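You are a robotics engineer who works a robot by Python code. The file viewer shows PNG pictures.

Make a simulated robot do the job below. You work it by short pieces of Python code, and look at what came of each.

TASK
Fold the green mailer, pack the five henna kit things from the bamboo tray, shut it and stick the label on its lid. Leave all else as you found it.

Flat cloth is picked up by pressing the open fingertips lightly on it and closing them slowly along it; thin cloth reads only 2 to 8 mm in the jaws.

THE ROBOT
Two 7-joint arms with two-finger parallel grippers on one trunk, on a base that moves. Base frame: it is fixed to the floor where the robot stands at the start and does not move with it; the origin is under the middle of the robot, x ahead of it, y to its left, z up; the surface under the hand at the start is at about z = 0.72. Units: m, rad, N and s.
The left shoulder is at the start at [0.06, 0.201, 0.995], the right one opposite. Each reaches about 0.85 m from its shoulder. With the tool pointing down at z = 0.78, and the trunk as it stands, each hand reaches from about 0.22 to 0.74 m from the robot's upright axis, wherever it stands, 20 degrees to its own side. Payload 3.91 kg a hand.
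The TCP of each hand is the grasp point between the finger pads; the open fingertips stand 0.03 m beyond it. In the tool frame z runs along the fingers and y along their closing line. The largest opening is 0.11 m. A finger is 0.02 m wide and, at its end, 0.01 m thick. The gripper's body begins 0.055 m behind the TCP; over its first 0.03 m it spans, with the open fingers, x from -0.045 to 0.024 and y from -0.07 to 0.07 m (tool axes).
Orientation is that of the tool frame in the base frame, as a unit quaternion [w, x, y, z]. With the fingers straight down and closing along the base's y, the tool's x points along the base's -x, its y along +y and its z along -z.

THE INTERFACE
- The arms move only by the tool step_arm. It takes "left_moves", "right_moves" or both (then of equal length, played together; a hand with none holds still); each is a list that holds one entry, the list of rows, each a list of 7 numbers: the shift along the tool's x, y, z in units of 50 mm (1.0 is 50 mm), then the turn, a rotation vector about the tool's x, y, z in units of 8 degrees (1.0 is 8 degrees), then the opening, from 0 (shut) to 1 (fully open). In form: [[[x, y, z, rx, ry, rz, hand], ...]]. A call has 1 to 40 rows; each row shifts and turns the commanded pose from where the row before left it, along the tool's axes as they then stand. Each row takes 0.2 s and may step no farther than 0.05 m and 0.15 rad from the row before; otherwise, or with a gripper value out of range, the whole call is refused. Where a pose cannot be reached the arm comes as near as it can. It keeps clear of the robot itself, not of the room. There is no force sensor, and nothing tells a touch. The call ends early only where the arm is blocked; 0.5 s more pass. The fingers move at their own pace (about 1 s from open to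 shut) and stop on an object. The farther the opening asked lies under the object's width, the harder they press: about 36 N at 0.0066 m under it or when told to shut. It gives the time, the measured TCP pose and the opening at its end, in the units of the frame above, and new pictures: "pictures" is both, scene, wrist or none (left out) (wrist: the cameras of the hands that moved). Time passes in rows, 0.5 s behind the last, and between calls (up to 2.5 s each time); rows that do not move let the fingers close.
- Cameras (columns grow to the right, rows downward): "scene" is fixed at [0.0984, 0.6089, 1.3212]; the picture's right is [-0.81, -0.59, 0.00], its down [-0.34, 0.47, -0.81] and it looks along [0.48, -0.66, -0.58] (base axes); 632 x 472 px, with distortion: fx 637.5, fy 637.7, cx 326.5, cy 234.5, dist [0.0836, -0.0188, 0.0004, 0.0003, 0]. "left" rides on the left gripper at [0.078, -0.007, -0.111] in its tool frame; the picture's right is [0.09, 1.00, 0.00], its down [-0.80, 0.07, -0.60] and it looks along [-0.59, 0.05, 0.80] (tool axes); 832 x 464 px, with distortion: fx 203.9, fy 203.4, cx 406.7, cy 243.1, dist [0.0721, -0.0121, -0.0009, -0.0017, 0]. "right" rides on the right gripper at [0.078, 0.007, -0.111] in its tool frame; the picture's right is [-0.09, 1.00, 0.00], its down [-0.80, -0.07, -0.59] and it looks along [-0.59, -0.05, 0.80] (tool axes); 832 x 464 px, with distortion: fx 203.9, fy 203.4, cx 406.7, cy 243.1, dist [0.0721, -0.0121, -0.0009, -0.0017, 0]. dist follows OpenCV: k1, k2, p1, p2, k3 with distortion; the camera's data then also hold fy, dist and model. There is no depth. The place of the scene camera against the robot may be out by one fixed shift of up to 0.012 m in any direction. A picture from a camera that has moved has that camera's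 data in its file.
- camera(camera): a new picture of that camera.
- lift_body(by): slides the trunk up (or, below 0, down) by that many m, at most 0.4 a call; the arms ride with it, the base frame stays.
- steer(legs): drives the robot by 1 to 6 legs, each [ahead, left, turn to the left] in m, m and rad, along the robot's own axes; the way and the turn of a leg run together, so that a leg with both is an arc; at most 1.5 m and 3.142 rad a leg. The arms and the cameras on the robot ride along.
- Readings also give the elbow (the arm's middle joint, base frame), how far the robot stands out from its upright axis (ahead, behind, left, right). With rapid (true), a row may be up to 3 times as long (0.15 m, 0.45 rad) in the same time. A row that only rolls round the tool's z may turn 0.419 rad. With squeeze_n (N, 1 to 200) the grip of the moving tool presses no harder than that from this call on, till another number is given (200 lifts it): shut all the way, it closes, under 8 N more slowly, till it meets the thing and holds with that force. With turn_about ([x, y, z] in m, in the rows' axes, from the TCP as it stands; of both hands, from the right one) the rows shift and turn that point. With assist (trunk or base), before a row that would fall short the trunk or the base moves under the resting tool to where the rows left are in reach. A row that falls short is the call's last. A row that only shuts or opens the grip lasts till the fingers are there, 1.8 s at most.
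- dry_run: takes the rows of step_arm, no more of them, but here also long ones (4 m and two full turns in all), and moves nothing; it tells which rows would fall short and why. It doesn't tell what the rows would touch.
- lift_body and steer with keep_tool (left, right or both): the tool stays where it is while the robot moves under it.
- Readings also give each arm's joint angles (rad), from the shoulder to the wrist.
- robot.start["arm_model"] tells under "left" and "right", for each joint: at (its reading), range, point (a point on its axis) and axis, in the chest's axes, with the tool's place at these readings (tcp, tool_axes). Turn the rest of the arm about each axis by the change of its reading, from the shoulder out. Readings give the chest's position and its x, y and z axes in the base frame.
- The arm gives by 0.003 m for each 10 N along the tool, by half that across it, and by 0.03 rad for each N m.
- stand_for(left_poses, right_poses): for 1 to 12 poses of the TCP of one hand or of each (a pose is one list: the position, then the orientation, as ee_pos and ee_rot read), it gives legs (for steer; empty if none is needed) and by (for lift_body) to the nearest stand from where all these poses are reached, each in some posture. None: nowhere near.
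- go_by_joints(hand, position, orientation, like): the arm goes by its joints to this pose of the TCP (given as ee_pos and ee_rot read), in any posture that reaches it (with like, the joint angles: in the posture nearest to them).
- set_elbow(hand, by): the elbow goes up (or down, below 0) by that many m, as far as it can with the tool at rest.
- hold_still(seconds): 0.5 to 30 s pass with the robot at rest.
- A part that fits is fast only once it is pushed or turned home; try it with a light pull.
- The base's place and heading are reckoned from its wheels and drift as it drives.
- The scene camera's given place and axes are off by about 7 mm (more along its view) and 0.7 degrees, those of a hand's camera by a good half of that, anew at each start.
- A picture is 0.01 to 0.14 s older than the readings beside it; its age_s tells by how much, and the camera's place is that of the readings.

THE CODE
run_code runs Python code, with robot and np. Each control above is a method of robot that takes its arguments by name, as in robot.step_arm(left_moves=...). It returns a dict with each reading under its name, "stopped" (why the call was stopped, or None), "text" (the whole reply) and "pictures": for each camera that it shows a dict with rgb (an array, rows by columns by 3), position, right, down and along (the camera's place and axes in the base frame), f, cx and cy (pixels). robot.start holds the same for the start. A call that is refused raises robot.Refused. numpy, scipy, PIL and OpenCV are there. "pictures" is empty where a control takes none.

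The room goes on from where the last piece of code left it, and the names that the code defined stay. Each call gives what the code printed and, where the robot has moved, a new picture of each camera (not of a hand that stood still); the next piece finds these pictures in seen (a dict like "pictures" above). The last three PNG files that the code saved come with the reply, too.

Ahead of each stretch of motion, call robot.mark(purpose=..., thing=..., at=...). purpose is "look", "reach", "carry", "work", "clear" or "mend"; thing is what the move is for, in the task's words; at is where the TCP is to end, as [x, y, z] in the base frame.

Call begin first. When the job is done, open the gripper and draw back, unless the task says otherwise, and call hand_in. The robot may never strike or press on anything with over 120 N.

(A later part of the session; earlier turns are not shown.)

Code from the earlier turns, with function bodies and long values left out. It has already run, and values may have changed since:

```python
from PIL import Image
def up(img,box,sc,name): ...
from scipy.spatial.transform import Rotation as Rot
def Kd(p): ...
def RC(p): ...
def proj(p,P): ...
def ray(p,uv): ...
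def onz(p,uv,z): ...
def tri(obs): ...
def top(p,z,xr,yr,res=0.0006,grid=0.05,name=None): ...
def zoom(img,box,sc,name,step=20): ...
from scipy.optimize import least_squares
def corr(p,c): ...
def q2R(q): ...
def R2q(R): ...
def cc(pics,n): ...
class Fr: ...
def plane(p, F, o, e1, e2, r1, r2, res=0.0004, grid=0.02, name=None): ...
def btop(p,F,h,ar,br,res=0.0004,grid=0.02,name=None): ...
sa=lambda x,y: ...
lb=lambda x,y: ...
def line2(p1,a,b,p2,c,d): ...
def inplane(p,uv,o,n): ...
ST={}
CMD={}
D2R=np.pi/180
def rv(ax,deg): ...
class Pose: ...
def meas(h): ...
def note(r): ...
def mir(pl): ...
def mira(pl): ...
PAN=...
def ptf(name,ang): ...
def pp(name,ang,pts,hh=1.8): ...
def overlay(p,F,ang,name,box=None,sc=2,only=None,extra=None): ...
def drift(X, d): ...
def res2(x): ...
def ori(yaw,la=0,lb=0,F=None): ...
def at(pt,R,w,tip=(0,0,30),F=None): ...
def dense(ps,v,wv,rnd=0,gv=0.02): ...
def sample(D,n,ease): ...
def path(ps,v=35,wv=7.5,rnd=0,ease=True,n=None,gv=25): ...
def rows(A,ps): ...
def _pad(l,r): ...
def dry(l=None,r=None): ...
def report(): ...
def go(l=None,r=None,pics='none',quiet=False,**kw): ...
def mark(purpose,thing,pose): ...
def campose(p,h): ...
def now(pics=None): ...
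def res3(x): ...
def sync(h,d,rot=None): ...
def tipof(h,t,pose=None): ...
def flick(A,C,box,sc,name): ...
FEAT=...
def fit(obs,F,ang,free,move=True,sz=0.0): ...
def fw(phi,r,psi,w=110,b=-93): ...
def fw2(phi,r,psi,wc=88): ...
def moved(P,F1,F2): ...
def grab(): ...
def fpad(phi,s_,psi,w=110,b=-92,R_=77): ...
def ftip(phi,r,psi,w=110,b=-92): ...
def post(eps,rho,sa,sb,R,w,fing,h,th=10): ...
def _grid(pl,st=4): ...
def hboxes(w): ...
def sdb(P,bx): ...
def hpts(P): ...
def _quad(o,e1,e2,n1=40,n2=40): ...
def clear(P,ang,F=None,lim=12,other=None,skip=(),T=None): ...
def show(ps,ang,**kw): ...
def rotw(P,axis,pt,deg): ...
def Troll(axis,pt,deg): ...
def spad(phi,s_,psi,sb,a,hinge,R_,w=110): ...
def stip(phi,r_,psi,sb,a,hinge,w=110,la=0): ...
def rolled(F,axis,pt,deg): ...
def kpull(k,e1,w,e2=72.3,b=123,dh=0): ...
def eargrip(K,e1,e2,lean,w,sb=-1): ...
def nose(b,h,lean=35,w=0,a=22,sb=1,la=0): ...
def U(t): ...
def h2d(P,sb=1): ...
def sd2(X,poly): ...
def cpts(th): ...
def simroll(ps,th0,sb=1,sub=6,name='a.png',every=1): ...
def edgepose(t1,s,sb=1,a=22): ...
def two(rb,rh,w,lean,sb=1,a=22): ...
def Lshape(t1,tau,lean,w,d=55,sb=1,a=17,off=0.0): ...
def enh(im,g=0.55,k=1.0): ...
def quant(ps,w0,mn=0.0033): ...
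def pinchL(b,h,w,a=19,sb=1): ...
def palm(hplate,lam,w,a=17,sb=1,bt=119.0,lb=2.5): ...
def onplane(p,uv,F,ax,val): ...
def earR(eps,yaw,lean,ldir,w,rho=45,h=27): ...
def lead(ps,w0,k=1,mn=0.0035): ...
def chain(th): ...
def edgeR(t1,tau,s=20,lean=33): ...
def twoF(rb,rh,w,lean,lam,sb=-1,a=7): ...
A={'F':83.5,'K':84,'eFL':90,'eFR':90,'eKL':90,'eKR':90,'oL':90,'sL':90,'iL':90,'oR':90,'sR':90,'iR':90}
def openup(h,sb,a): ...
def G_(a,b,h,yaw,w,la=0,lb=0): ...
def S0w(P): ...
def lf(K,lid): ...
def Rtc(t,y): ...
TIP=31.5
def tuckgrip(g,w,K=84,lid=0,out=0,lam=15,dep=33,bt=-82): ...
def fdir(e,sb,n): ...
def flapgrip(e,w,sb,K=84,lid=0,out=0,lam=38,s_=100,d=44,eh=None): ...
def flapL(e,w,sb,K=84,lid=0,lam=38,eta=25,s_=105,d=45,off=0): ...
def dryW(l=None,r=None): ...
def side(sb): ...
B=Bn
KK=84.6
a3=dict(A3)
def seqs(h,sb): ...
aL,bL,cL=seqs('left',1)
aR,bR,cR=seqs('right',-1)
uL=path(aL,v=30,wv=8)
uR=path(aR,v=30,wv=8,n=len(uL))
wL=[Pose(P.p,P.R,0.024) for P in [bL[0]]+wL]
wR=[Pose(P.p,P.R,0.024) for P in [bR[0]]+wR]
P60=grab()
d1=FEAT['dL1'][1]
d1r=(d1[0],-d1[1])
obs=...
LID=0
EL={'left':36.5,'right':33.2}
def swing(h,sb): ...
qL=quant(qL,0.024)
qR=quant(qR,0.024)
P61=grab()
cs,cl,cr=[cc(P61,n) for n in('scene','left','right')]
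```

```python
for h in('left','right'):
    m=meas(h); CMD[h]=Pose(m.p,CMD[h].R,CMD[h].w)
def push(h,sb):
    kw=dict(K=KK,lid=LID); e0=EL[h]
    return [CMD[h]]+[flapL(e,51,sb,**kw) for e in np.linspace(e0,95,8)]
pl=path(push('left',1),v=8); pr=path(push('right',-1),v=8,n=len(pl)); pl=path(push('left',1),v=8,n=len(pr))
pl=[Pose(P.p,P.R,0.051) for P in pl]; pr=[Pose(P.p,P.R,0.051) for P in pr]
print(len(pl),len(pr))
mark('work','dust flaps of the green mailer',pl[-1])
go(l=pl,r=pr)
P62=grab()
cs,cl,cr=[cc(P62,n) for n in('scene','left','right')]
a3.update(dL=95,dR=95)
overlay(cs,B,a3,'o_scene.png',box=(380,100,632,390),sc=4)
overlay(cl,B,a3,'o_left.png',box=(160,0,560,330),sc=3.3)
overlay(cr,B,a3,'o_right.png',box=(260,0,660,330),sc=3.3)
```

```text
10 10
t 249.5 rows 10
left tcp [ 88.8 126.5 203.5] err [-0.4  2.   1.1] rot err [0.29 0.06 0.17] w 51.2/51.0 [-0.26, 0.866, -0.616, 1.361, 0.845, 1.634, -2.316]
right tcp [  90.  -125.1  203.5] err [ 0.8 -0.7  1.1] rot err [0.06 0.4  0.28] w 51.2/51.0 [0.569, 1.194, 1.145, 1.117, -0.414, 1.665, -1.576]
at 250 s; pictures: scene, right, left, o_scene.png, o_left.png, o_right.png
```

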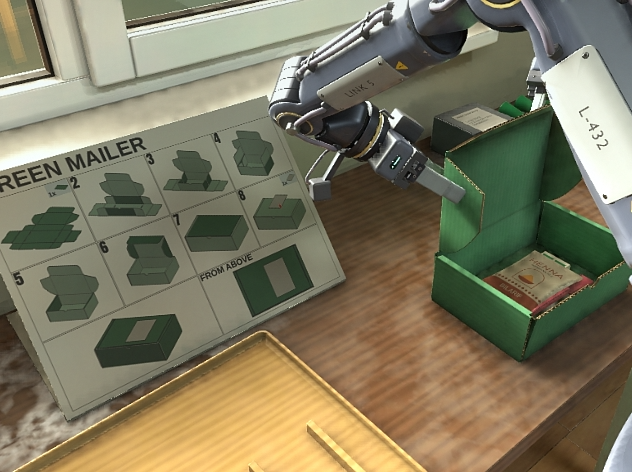

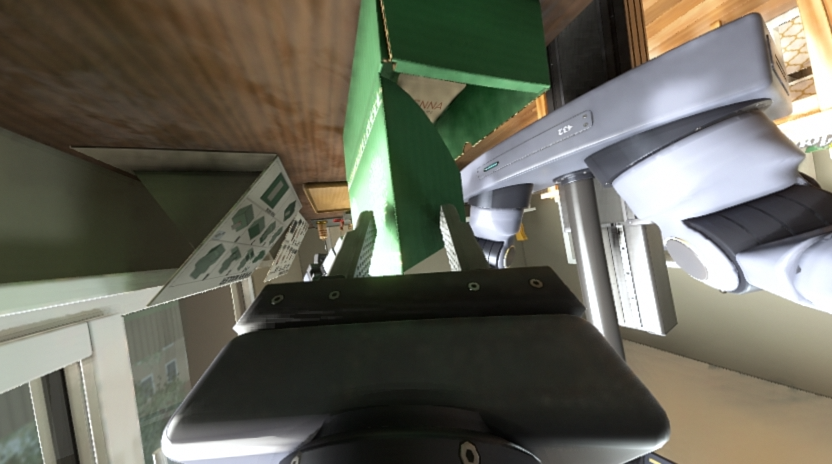

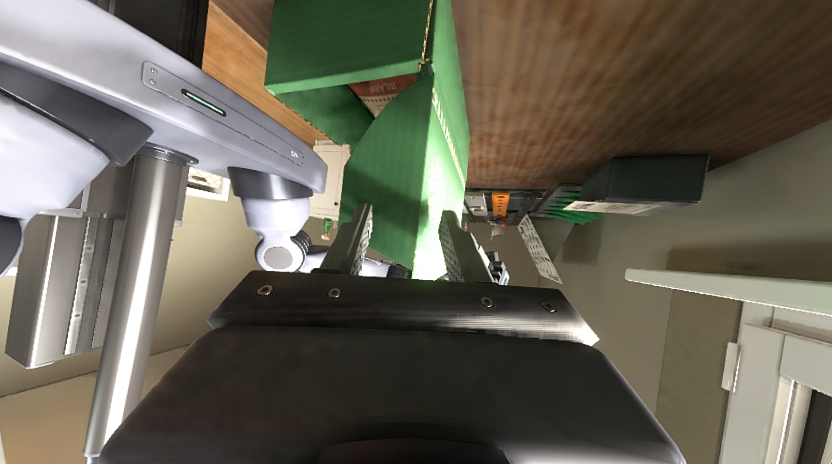

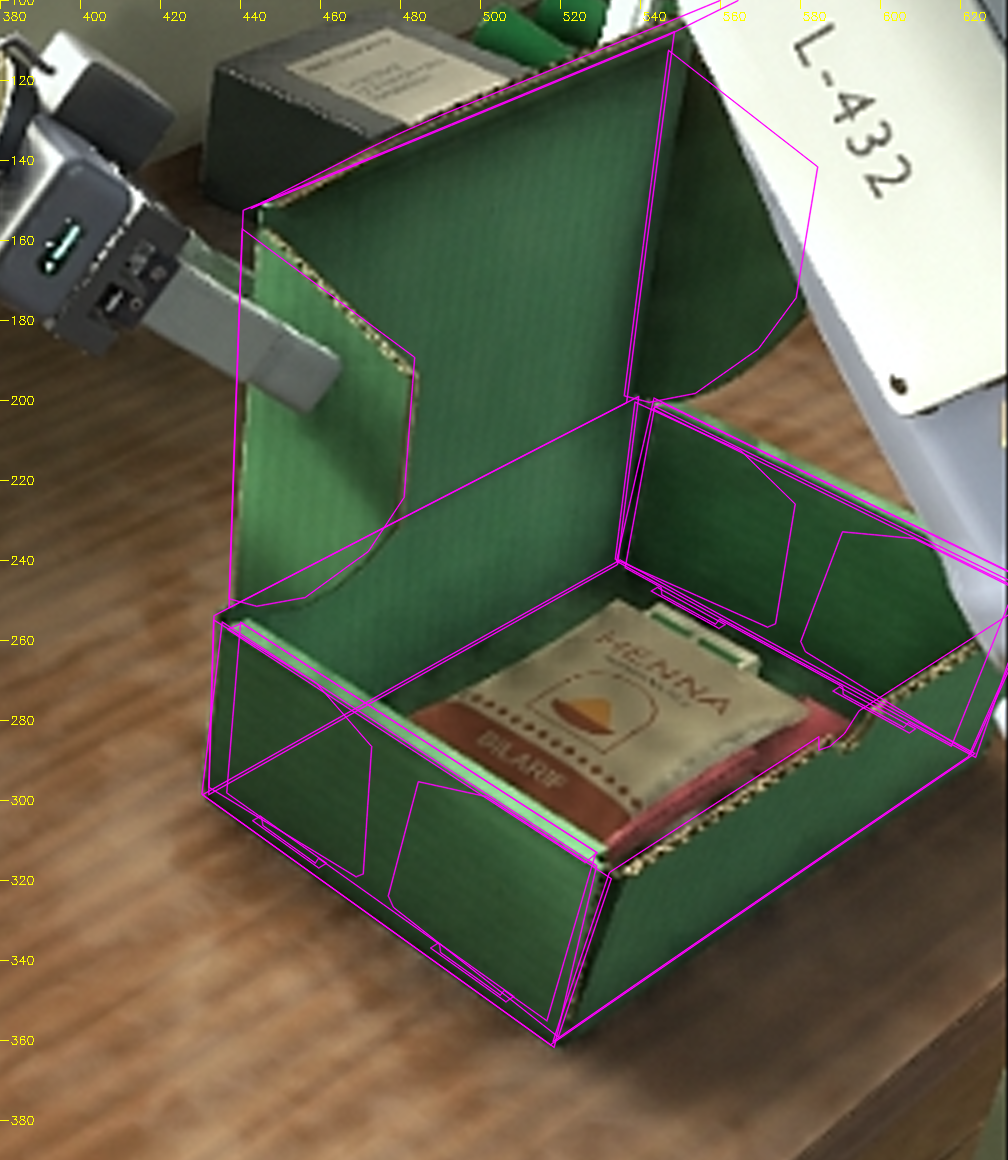

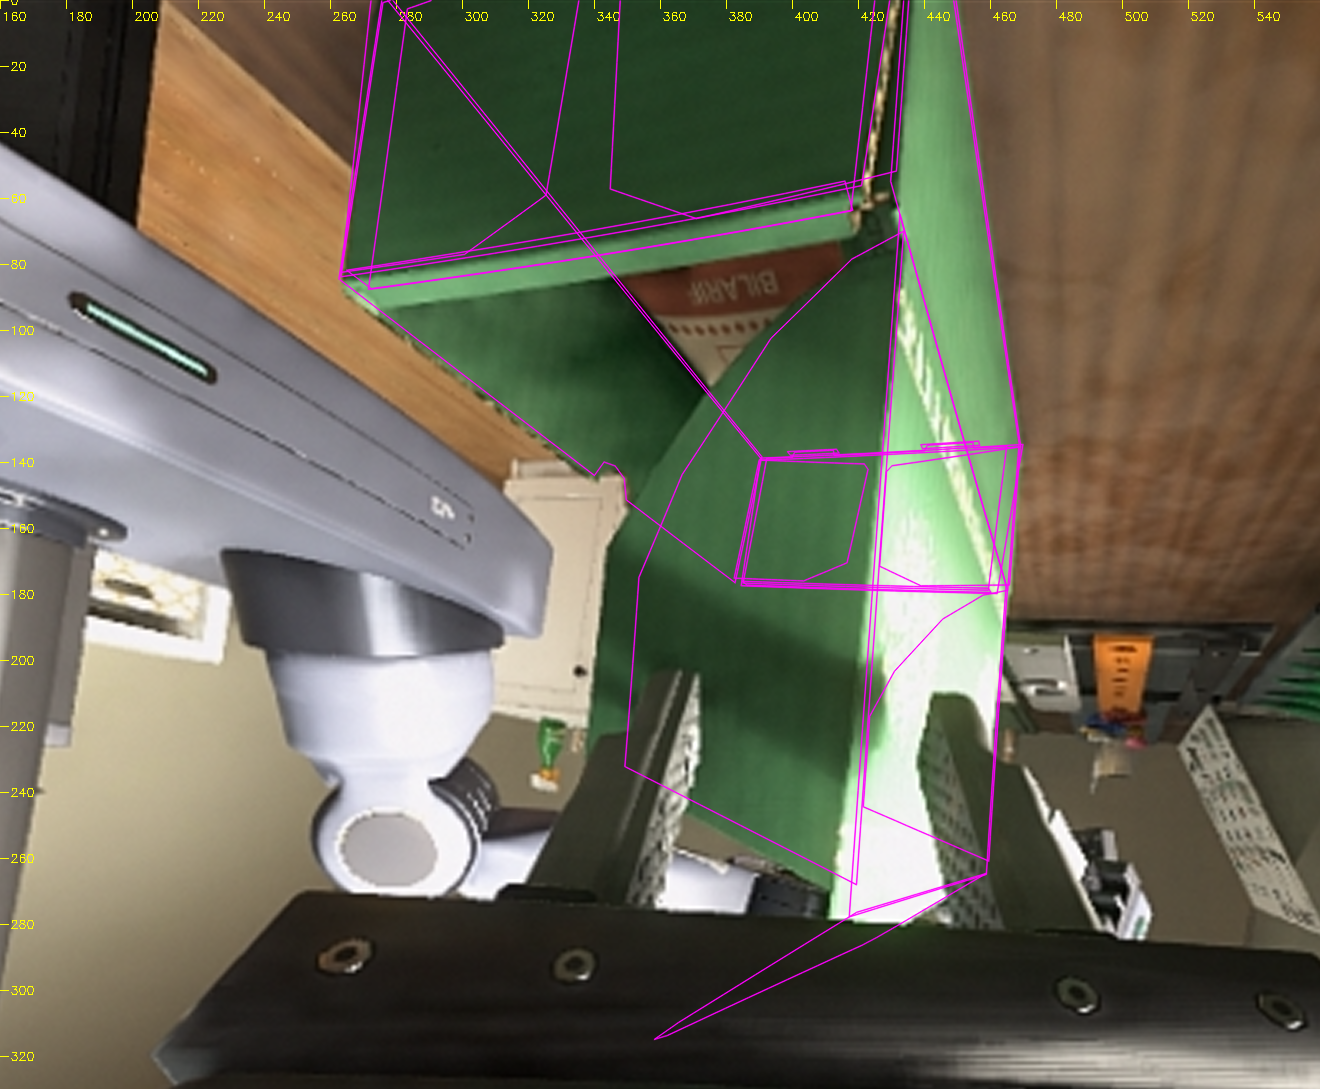

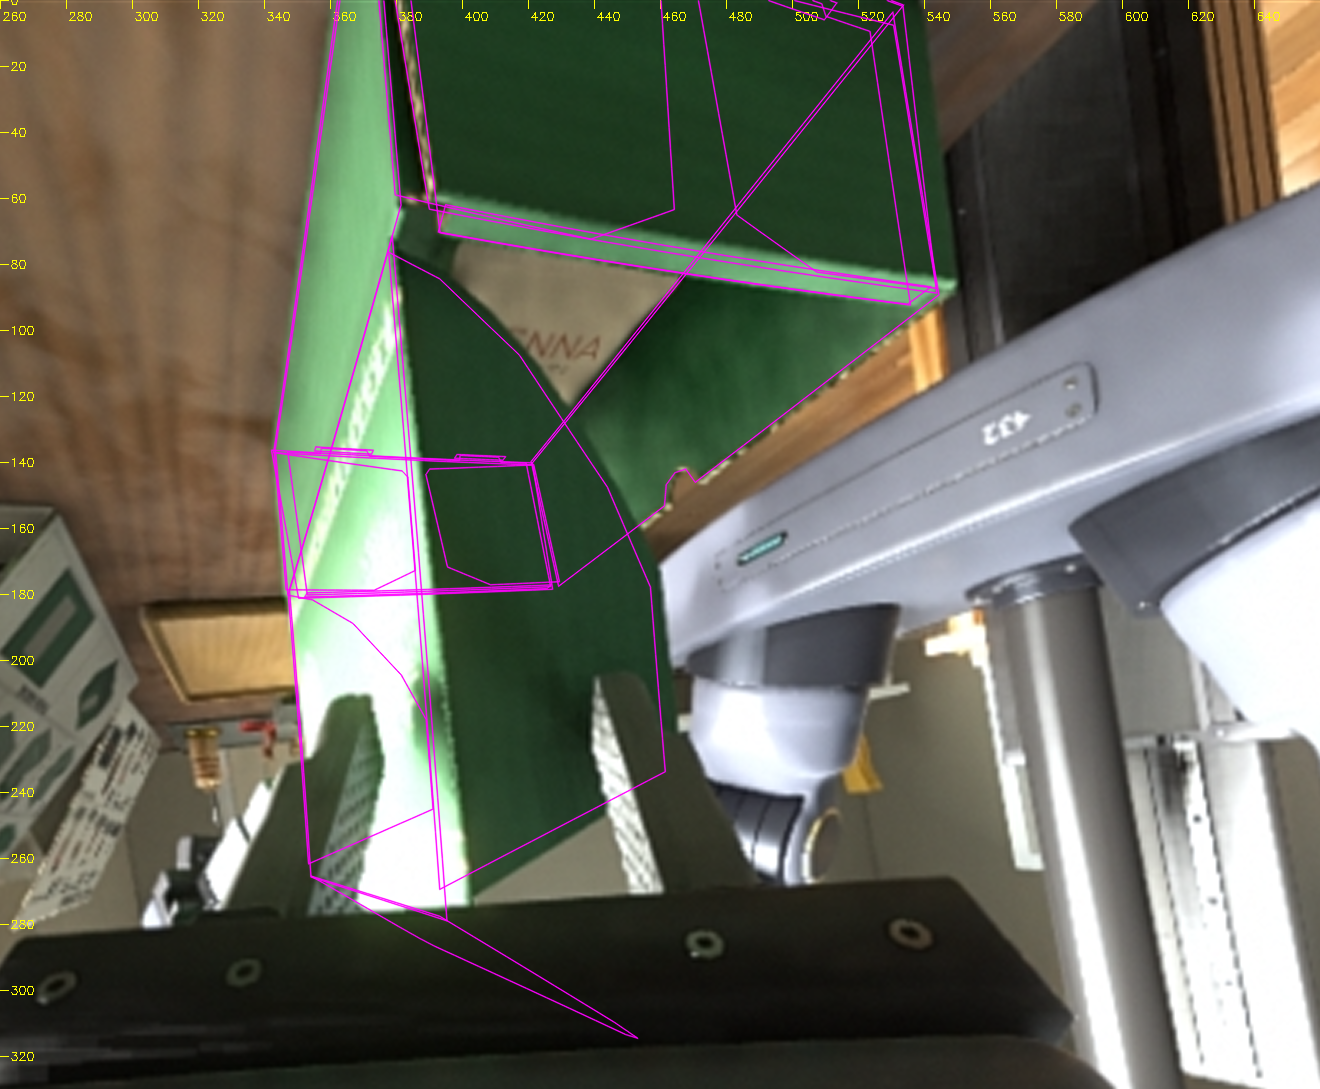

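```python
Image.fromarray(zoom(enh(P62['scene']['rgb']),(420,100,632,370),4.5,None,10)).save('z0.png')
Image.fromarray(zoom(enh(P62['left']['rgb']),(250,40,490,290),5,None,10)).save('z1.png')
Image.fromarray(zoom(enh(P62['right']['rgb']),(330,40,570,290),5,None,10)).save('z2.png')
```

```text
at 250 s; pictures: z0.png, z1.png, z2.png
```

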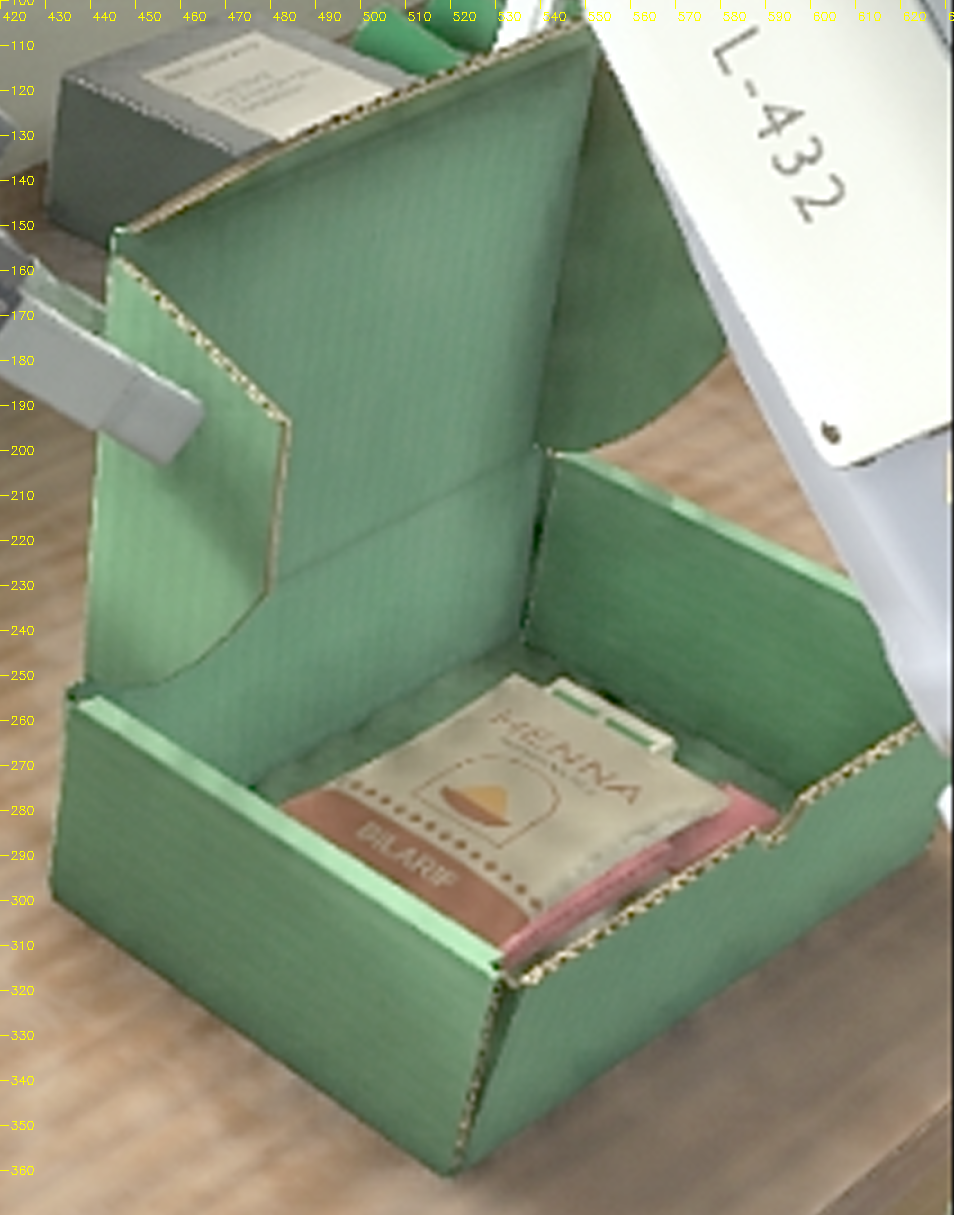

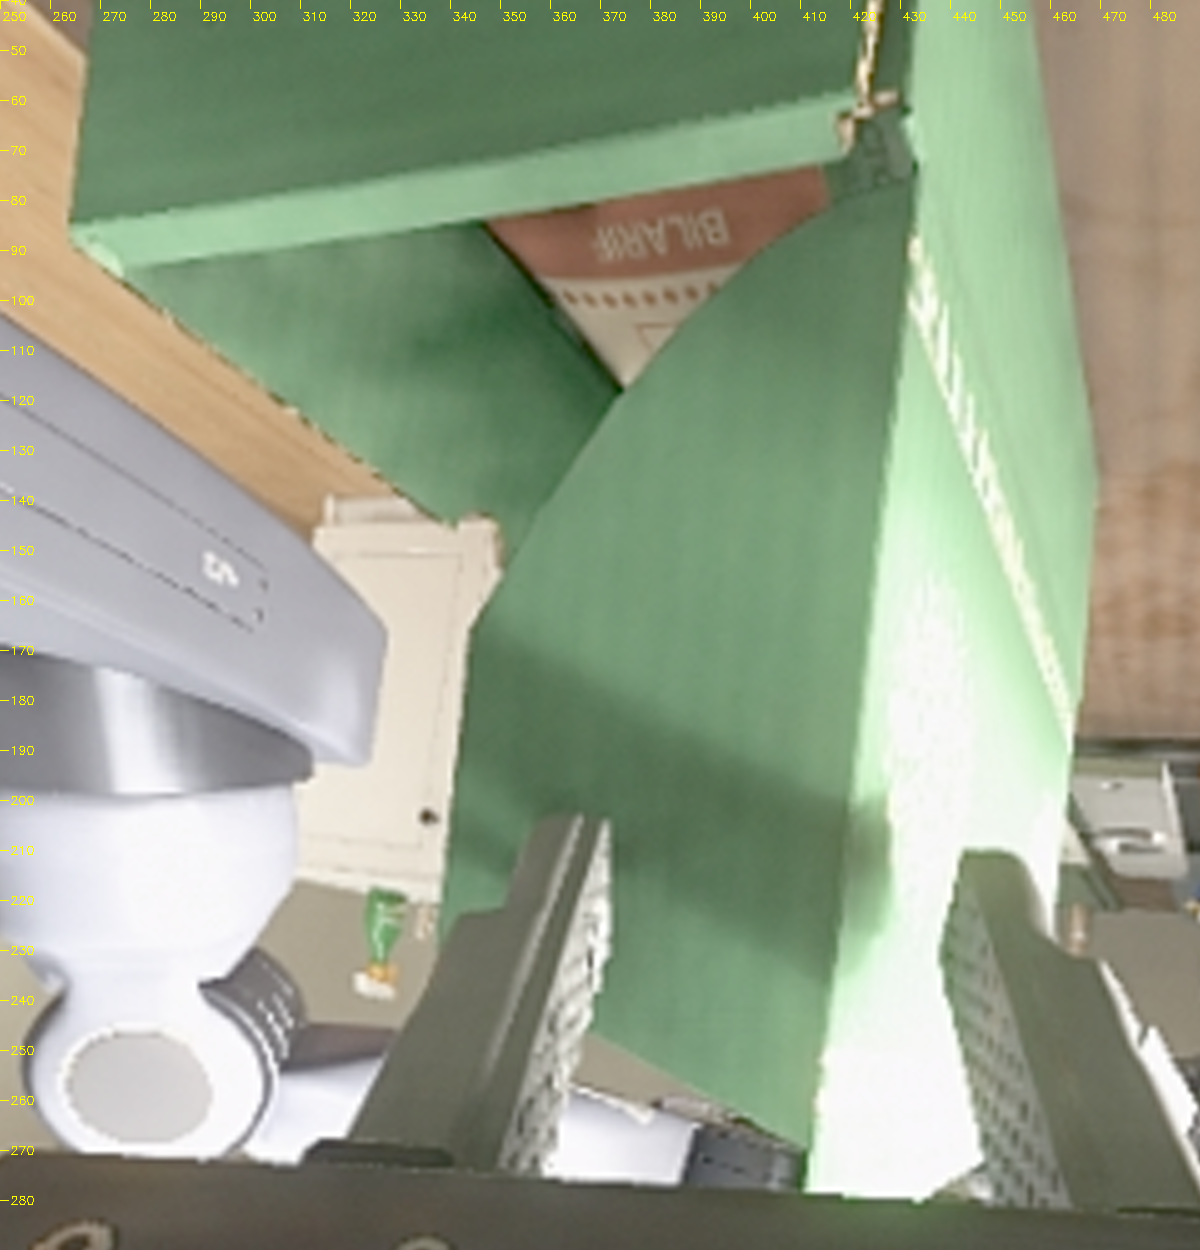

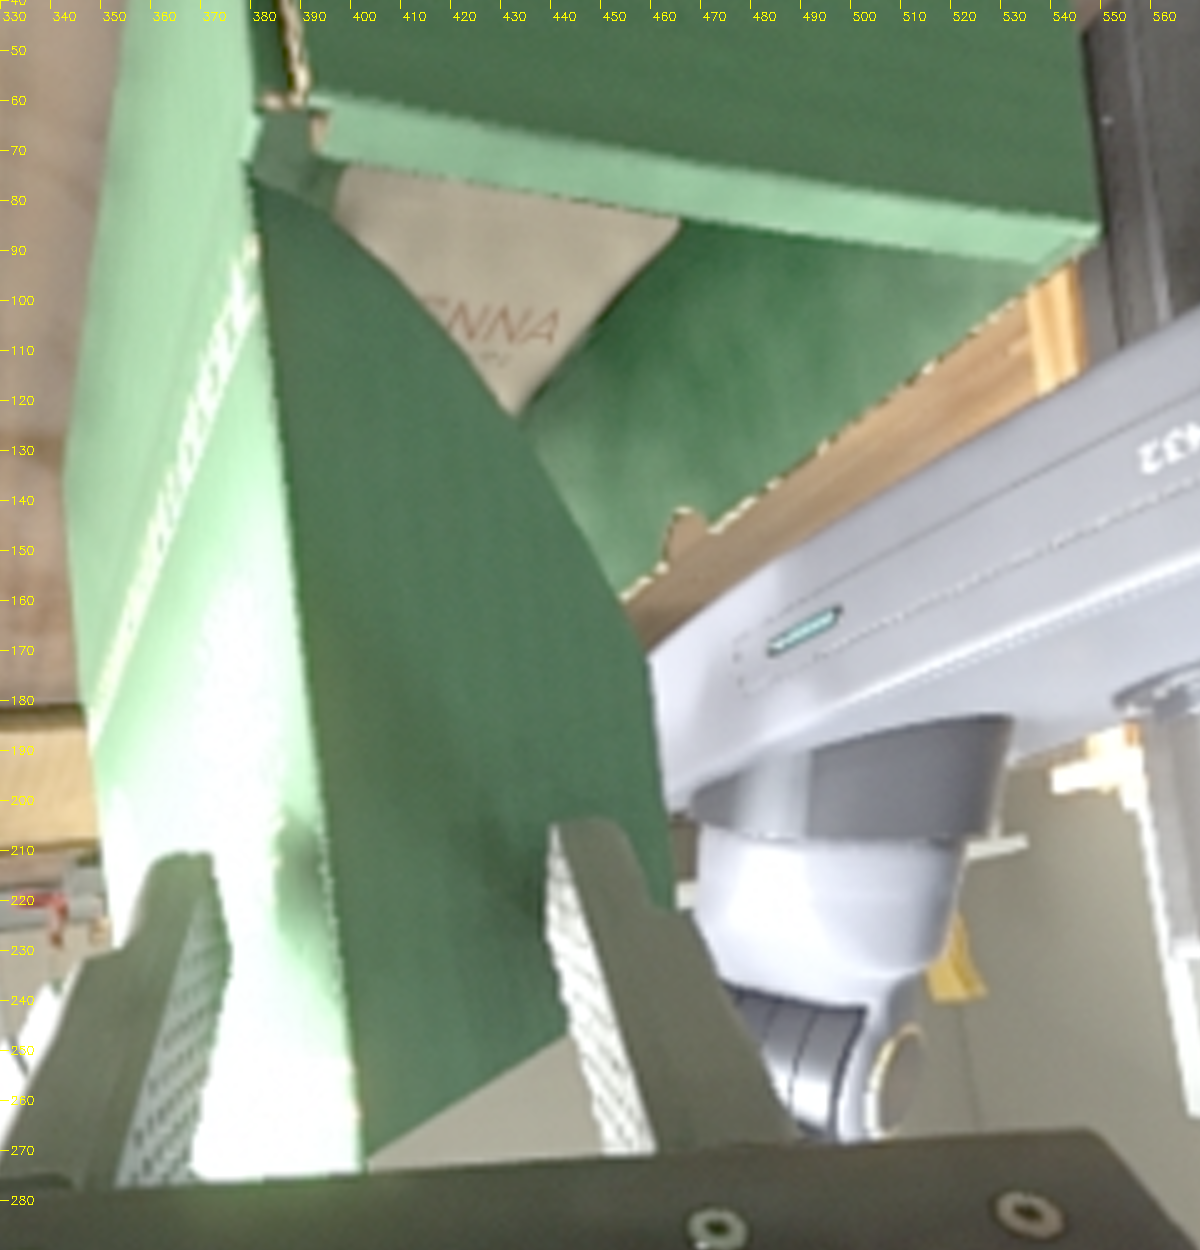

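```python
def lidpt(s_,sb,d,e,K,lid,th=1.25):
    o,s,n=lf(K,lid); f,m=fdir(e,sb,n)
    return o+s_*s+np.array([0,sb*110.3,0])+d*f+th*m
def gfit(obs,x0,names,w=None):
    def rs(x):
        v=dict(zip(names,x)); F2=Fr(*(B.w([v['a']/1000,v['b']/1000,0])[:2]),B.th+v['th']*D2R,B.o[2]); r=[]
        for p,fn,uv in obs:
            X=fn(v) if callable(fn) else np.array(fn,float)
            r+=list(proj(p,F2.w(X/1000))-uv)
        return np.r_[r,(x-np.array(x0))*(0.02 if w is None else np.array(w))]
    so=least_squares(rs,np.array(x0,float),loss='soft_l1'); v=dict(zip(names,so.x))
    print({k:round(float(q),1) for k,q in v.items()},'res',np.round(so.fun[:2*len(obs)].reshape(-1,2),1).tolist())
    return Fr(*(B.w([v['a']/1000,v['b']/1000,0])[:2]),B.th+v['th']*D2R,B.o[2]),v
obs=[(cs,(-79,122,0),(518.5,361)),(cs,(79,122,0),(431.3,299)),(cs,(-79,-122,0),(626.5,288)),(cs,(-78.5,121.5,80),(529,316.5)),
 (cs,lambda v:lidpt(151,1,0,90,v['K'],v['lid']),(445.5,151)),(cs,lambda v:lidpt(120,1,68,v['eL'],v['K'],v['lid'],0),(484,193)),(cs,lambda v:lidpt(70,1,68,v['eL'],v['K'],v['lid'],0),(480,231)),
 (cl,(78.5,121.5,80),(421,58.5)),(cl,(-78.5,121.5,80),(264,85.5)),(cl,lambda v:lidpt(70,1,68,v['eL'],v['K'],v['lid']),(344.5,165)),(cl,lambda v:lidpt(144,1,0,90,v['K'],v['lid']),(411.5,270)),(cl,lambda v:lidpt(3,1,0,90,v['K'],v['lid']),(433,74)),
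 (cr,(78.5,-121.5,80),(391,58.5)),(cr,(-78.5,-121.5,80),(549.5,85)),(cr,lambda v:lidpt(70,-1,68,v['eR'],v['K'],v['lid']),(459.5,171)),(cr,lambda v:lidpt(144,-1,0,90,v['K'],v['lid']),(402,272)),(cr,lambda v:lidpt(3,-1,0,90,v['K'],v['lid']),(379.5,74))]
Bn,v=gfit(obs,[0,0,0,84.6,0,90,90],['a','b','th','K','lid','eL','eR'])
for h,sb in(('left',1),('right',-1)):
    m=meas(h); o,s,n=lf(v['K'],v['lid'])
    for nm,y in(('front',-sb),('back',sb)):
        pts=[Bn.l(m.pt(np.array([x,y*yy,TIP])/1000))*1000-o for x in(-9,9) for yy in(m.w*500,m.w*500+9)]
        print(h,nm,np.round([[q@s,sb*q[1],q@n] for q in pts],1).tolist())
```

```text
{'a': 0.3, 'b': -3.1, 'th': 0.2, 'K': 85.3, 'lid': 1.6, 'eL': 88.0, 'eR': 98.1} res [[0.4, 1.3], [-1.2, -0.2], [-0.7, 0.0], [0.7, -0.8], [-0.9, 2.8], [-0.6, 1.6], [-0.4, -1.9], [-0.1, -0.9], [0.2, -0.3], [0.0, 2.9], [-0.2, -3.6], [-0.1, -3.9], [0.3, -1.5], [-0.1, -0.7], [0.6, 2.8], [0.6, -3.6], [-0.3, -4.3]]
left front [[114.8, 112.6, -38.7], [115.1, 116.4, -46.8], [100.5, 122.7, -34.6], [100.8, 126.5, -42.8]]
left back [[112.8, 91.0, 7.7], [112.4, 87.2, 15.8], [98.5, 101.1, 11.8], [98.1, 97.3, 19.9]]
right front [[115.1, 105.7, -38.5], [115.5, 109.5, -46.6], [100.7, 115.7, -34.4], [101.1, 119.6, -42.6]]
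right back [[113.0, 84.0, 7.9], [112.6, 80.2, 16.0], [98.6, 94.0, 11.9], [98.2, 90.2, 20.0]]
at 250 s; pictures: none, as the robot has not moved
```

```python
B=Bn; KK=85.3; A['K']=KK; LID=1.6
def Lpose(sb,lid,lam,c,w=51,eta=25):
    "front finger's inner upper corner at lid coords c=(s,b,n)"
    o,s,n=lf(KK,lid); fh,mh=fdir(-eta,sb,n); t=fh*np.cos(lam*D2R)+s*np.sin(lam*D2R); R=Rtc(t,sb*mh)
    return at(o+c[0]*s+np.array([0,sb*c[1],0])+c[2]*n,R,w,tip=(-9,-sb*w/2,TIP))
CC={}
for h,sb in(('left',1),('right',-1)):
    o,s,n=lf(KK,LID); q=B.l(CMD[h].pt(np.array([-9,-sb*25.5,TIP])/1000))*1000-o; CC[h]=np.array([q@s,sb*q[1],q@n]); 
    P=Lpose(sb,LID,38,CC[h]); print(h,CC[h],(P.p-CMD[h].p)@B.R*1000,Rot.from_matrix(P.R@CMD[h].R.T).as_rotvec()@B.R/D2R)
cL=CC['left']+[0,-6.3,0]; cR=CC['right']
for lams in ([38]*6,[38,35,31,27,23,20]):
    Ls=[];Rs=[]
    for lid,lam in zip((LID+1,15,28,40,50,59),lams):
        l_=Lpose(1,lid,lam,cL); r_=Lpose(-1,lid,lam,cR); Ls.append(l_); Rs.append(r_)
        a4=dict(A); a4.update(lid=lid,dL=97,dR=98,tuck=54)
        print(lid,lam,np.round(B.l(l_.p)*1000),'wrist',np.round(B.l(l_.pt([0,0,-0.245]))*1000),clear(l_,a4,lim=25,skip=('dL','lid')),'|',clear(r_,a4,lim=25,skip=('dR','lid')))
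    dryW(Ls,Rs)
```

```text
left [113.73   110.5942 -38.2978] [-0.4429  0.1272  1.4754] [-0.004  -2.3     0.1972]
right [113.6899 104.8474 -39.0382] [-0.3277  0.127   1.4754] [-0.004  -2.3     0.1972]
2.6 38 [ 87. 121. 204.] wrist [174. 296. 352.] tuck/fin+ 24.3 | tuck/fin- 23.8
15 38 [ 59. 121. 201.] wrist [113. 296. 364.] tuck/fin+ 24.3 | tuck/fin- 23.7
28 38 [ 32. 121. 193.] wrist [ 48. 296. 363.] tuck/fin+ 24.2 | tuck/fin- 23.7
40 38 [ 10. 121. 179.] wrist [-11. 296. 350.] tuck/fin+ 24.1 | tuck/fin- 23.6
50 38 [ -7. 121. 165.] wrist [-57. 296. 329.] tuck/fin+ 24.1 | tuck/fin- 23.5
59 38 [-19. 121. 149.] wrist [-94. 296. 304.] oL/tip- 22.5; sL/tip- 22.2; iL/tip- 23.5; tuck/fin+ 24.0 | oR/tip+ 21.8; sR/tip+ 21.6; iR/tip+ 23.1; tuck/fin- 23.5
every row is in reach
2.6 38 [ 87. 121. 204.] wrist [174. 296. 352.] tuck/fin+ 24.3 | tuck/fin- 23.8
15 35 [ 60. 122. 200.] wrist [118. 303. 353.]  | 
28 31 [ 34. 122. 189.] wrist [ 66. 313. 340.]  | 
40 27 [ 14. 123. 175.] wrist [ 25. 321. 319.]  | 
50 23 [ -0. 123. 160.] wrist [ -1. 327. 295.]  | 
59 20 [-11. 123. 144.] wrist [-22. 332. 272.] oL/tip- 19.4; sL/tip- 18.6; iL/tip- 19.0 | oR/tip+ 18.7; sR/tip+ 18.0; iR/tip+ 18.5
every row is in reach
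at 250 s; pictures: scene
```

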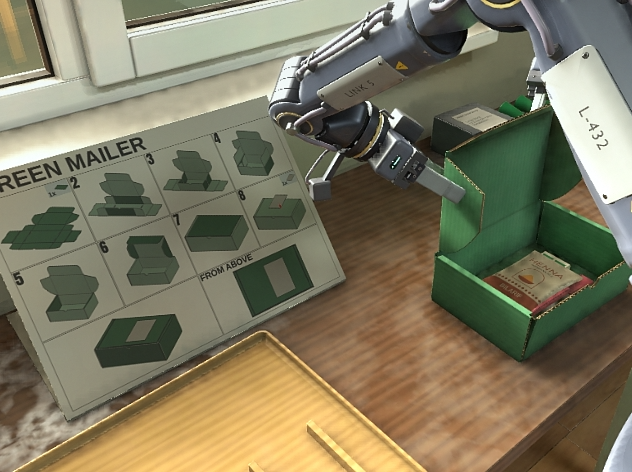

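```python
def hrot(P,d,K=None):
    o,_,_=lf(KK if K is None else K,0); c=B.w(o/1000); Rr=Rot.from_rotvec(-B.R[:,1]*d*D2R).as_matrix()
    return Pose(c+Rr@(P.p-c),Rr@P.R,P.w)
L0=CMD['left']; R0=CMD['right']
ds=[0,1.5,4.5,9,14,19,24,28,31]; bs=[3,5.8,6.3,6.3,6.3,6.3,6.3,6.3,6.3]
pl=[hrot(L0.sh((0,-b_,0)),d) for d,b_ in zip(ds,bs)]; pr=[hrot(R0,d) for d in ds]
mark('work','lid of the green mailer',pl[-1])
go(l=pl,r=pr)
LID=1.6+31
P63=grab()
cs,cl,cr=[cc(P63,n) for n in('scene','left','right')]
a3=dict(A); a3.update(lid=LID,dL=96,dR=98,tuck=54)
overlay(cs,B,a3,'o_scene.png',box=(380,100,632,390),sc=4)
overlay(cl,B,a3,'o_left.png',box=(220,0,620,330),sc=3.3)
overlay(cr,B,a3,'o_right.png',box=(200,0,600,330),sc=3.3)
```

```text
t 251.7 rows 9
left tcp [ 24.9 122.7 189.4] err [0.5 1.8 2.3] rot err [ 0.35 -0.32  0.01] w 51.4/51.0 [-0.401, 0.541, -0.618, 1.934, 0.913, 1.026, -2.875]
right tcp [  25.2 -121.4  186.5] err [ 1.5  0.3 -0.2] rot err [-0.02 -0.2   0.19] w 51.4/51.0 [0.934, 1.031, 1.306, 1.733, -0.592, 1.108, -1.806]
at 252 s; pictures: scene, right, left, o_scene.png, o_left.png, o_right.png
```

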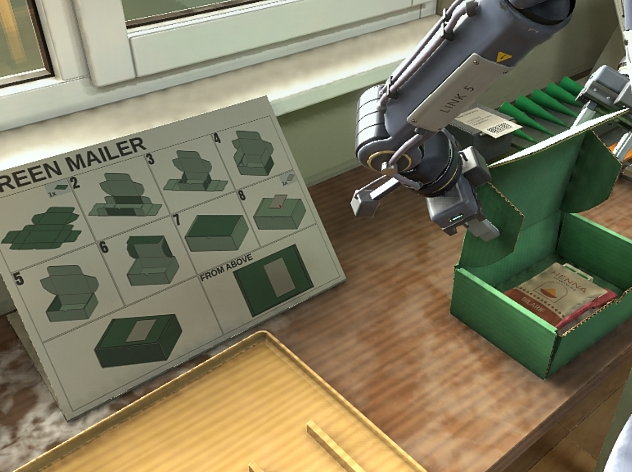

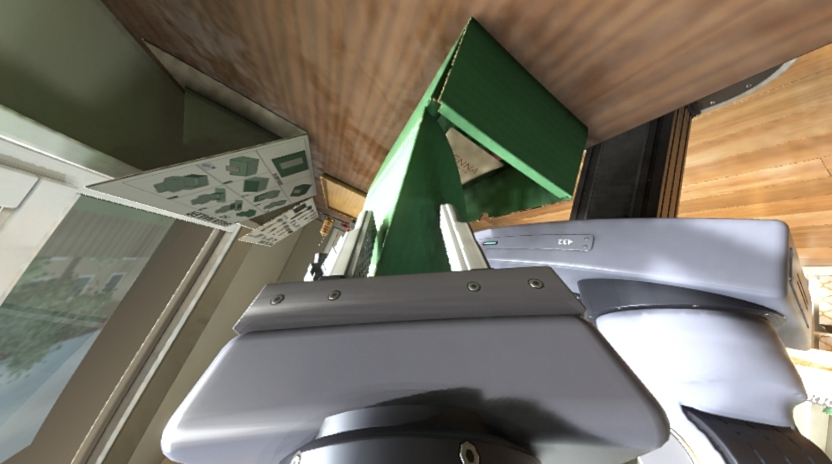

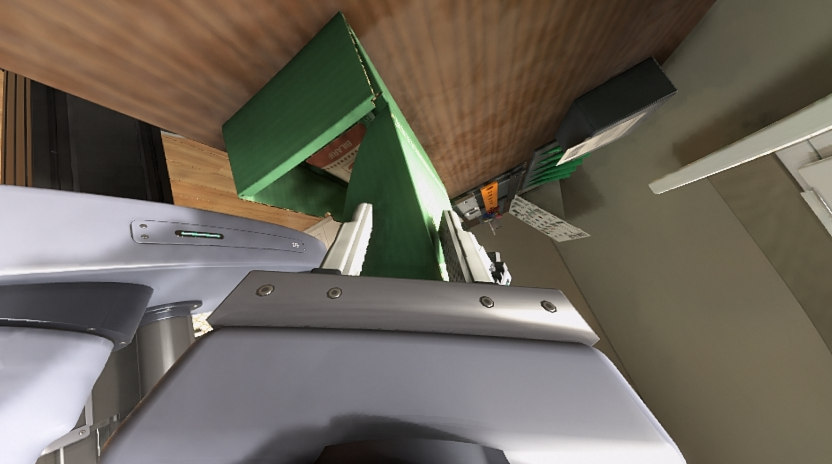

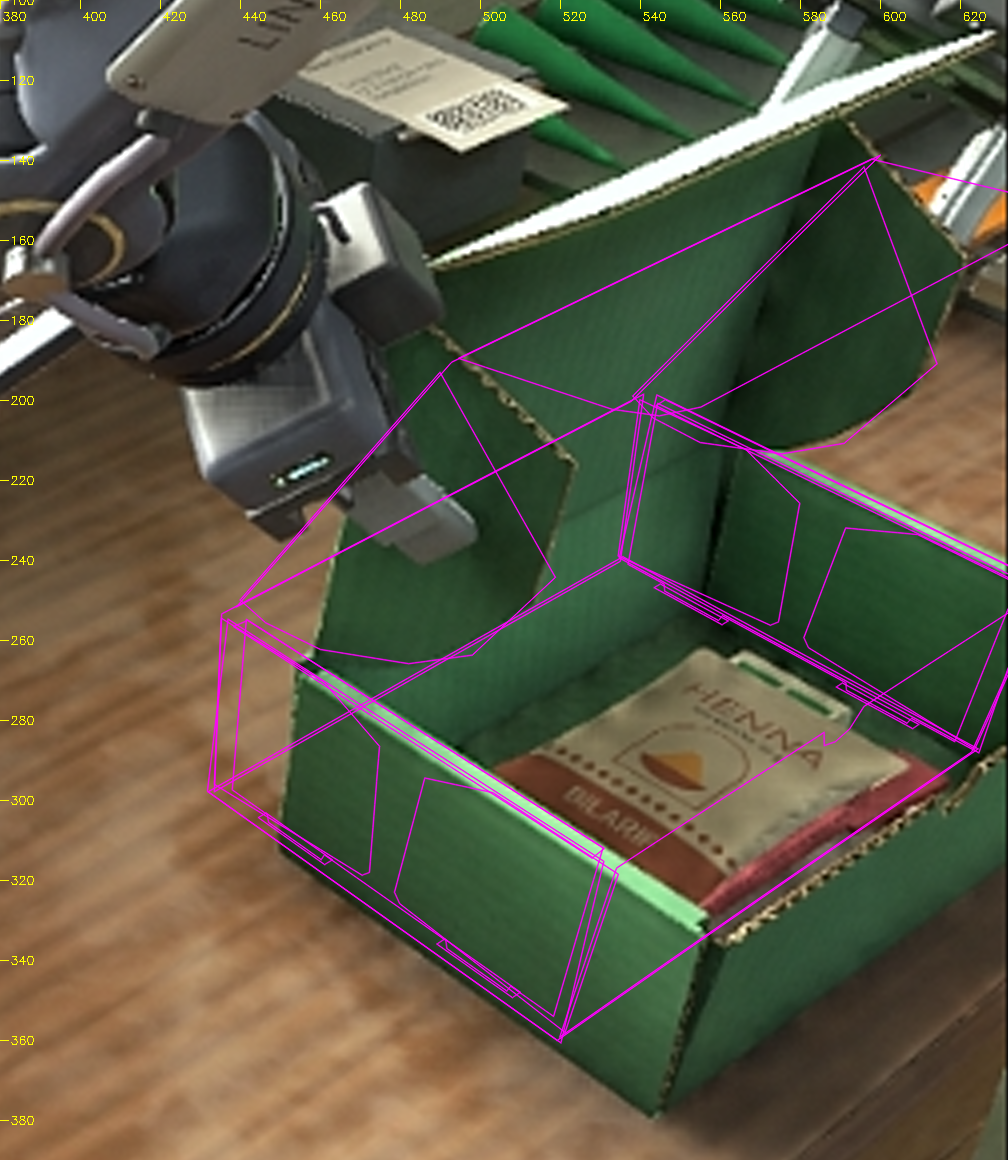

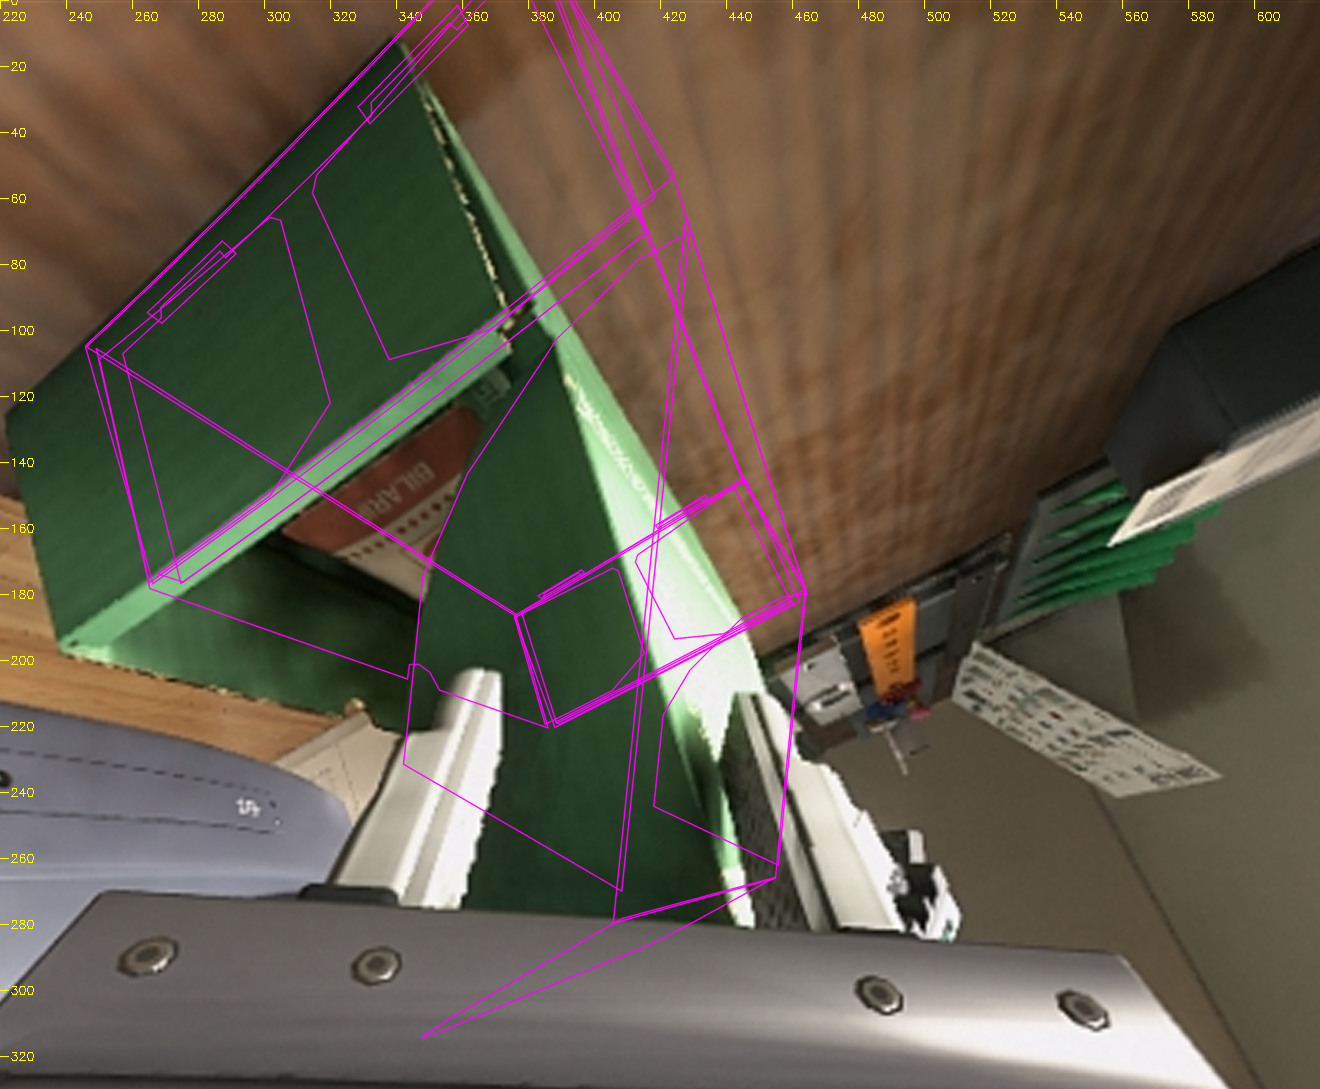

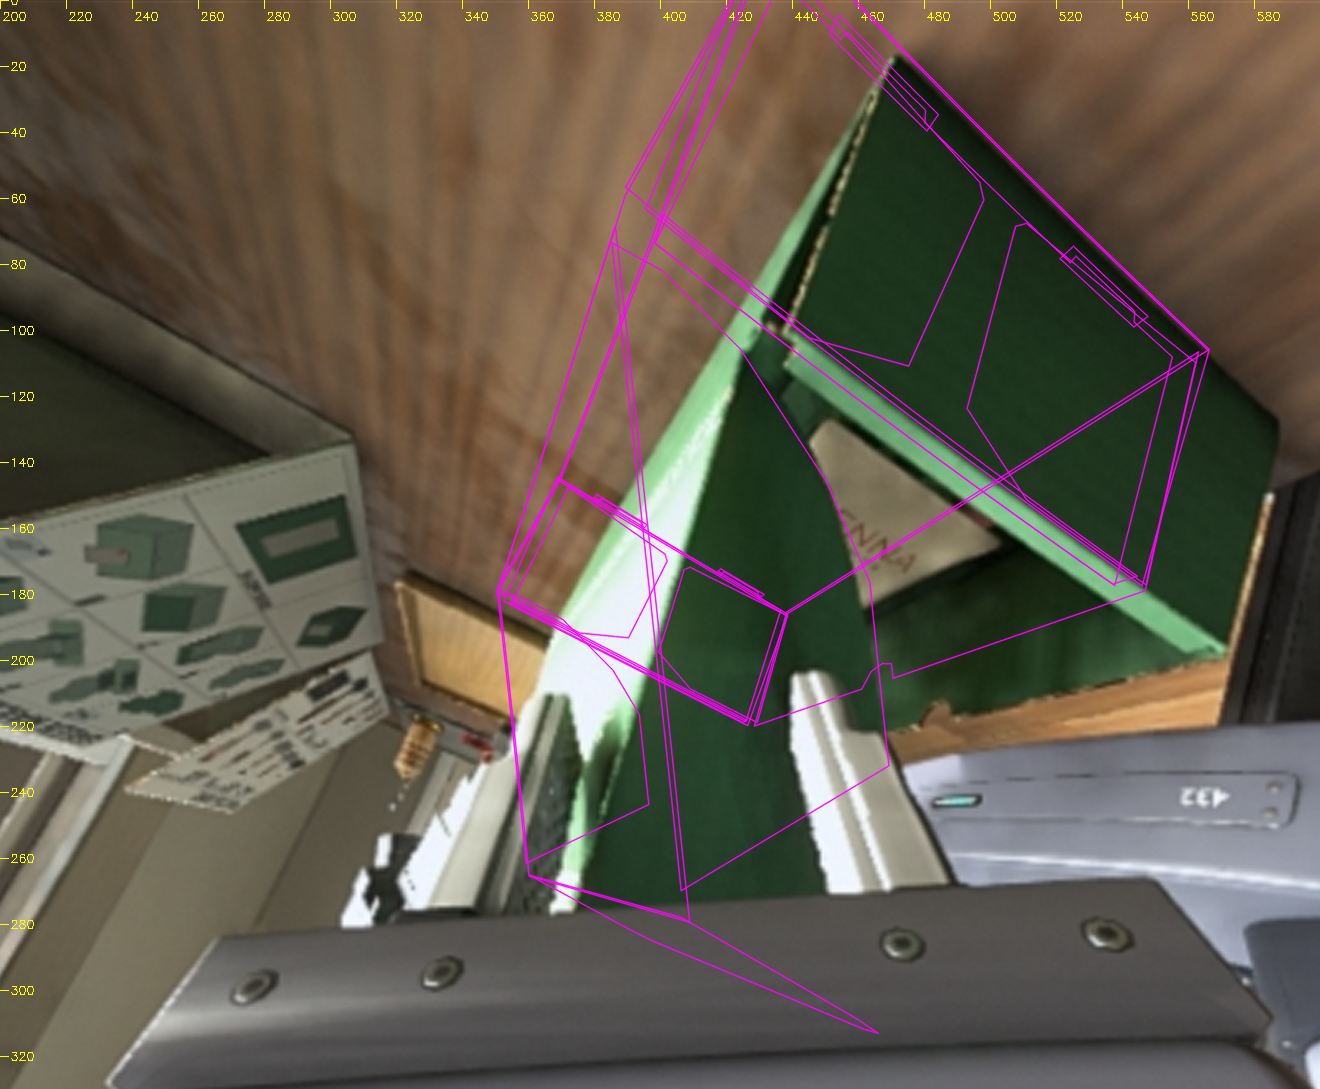

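```python
Image.fromarray(zoom(enh(P63['scene']['rgb']),(430,100,632,390),4.5,None,10)).save('z0.png')
Image.fromarray(zoom(enh(P63['left']['rgb']),(210,0,480,290),4.5,None,10)).save('z1.png')
Image.fromarray(zoom(enh(P63['right']['rgb']),(340,0,610,290),4.5,None,10)).save('z2.png')
```

```text
at 252 s; pictures: z0.png, z1.png, z2.png
```

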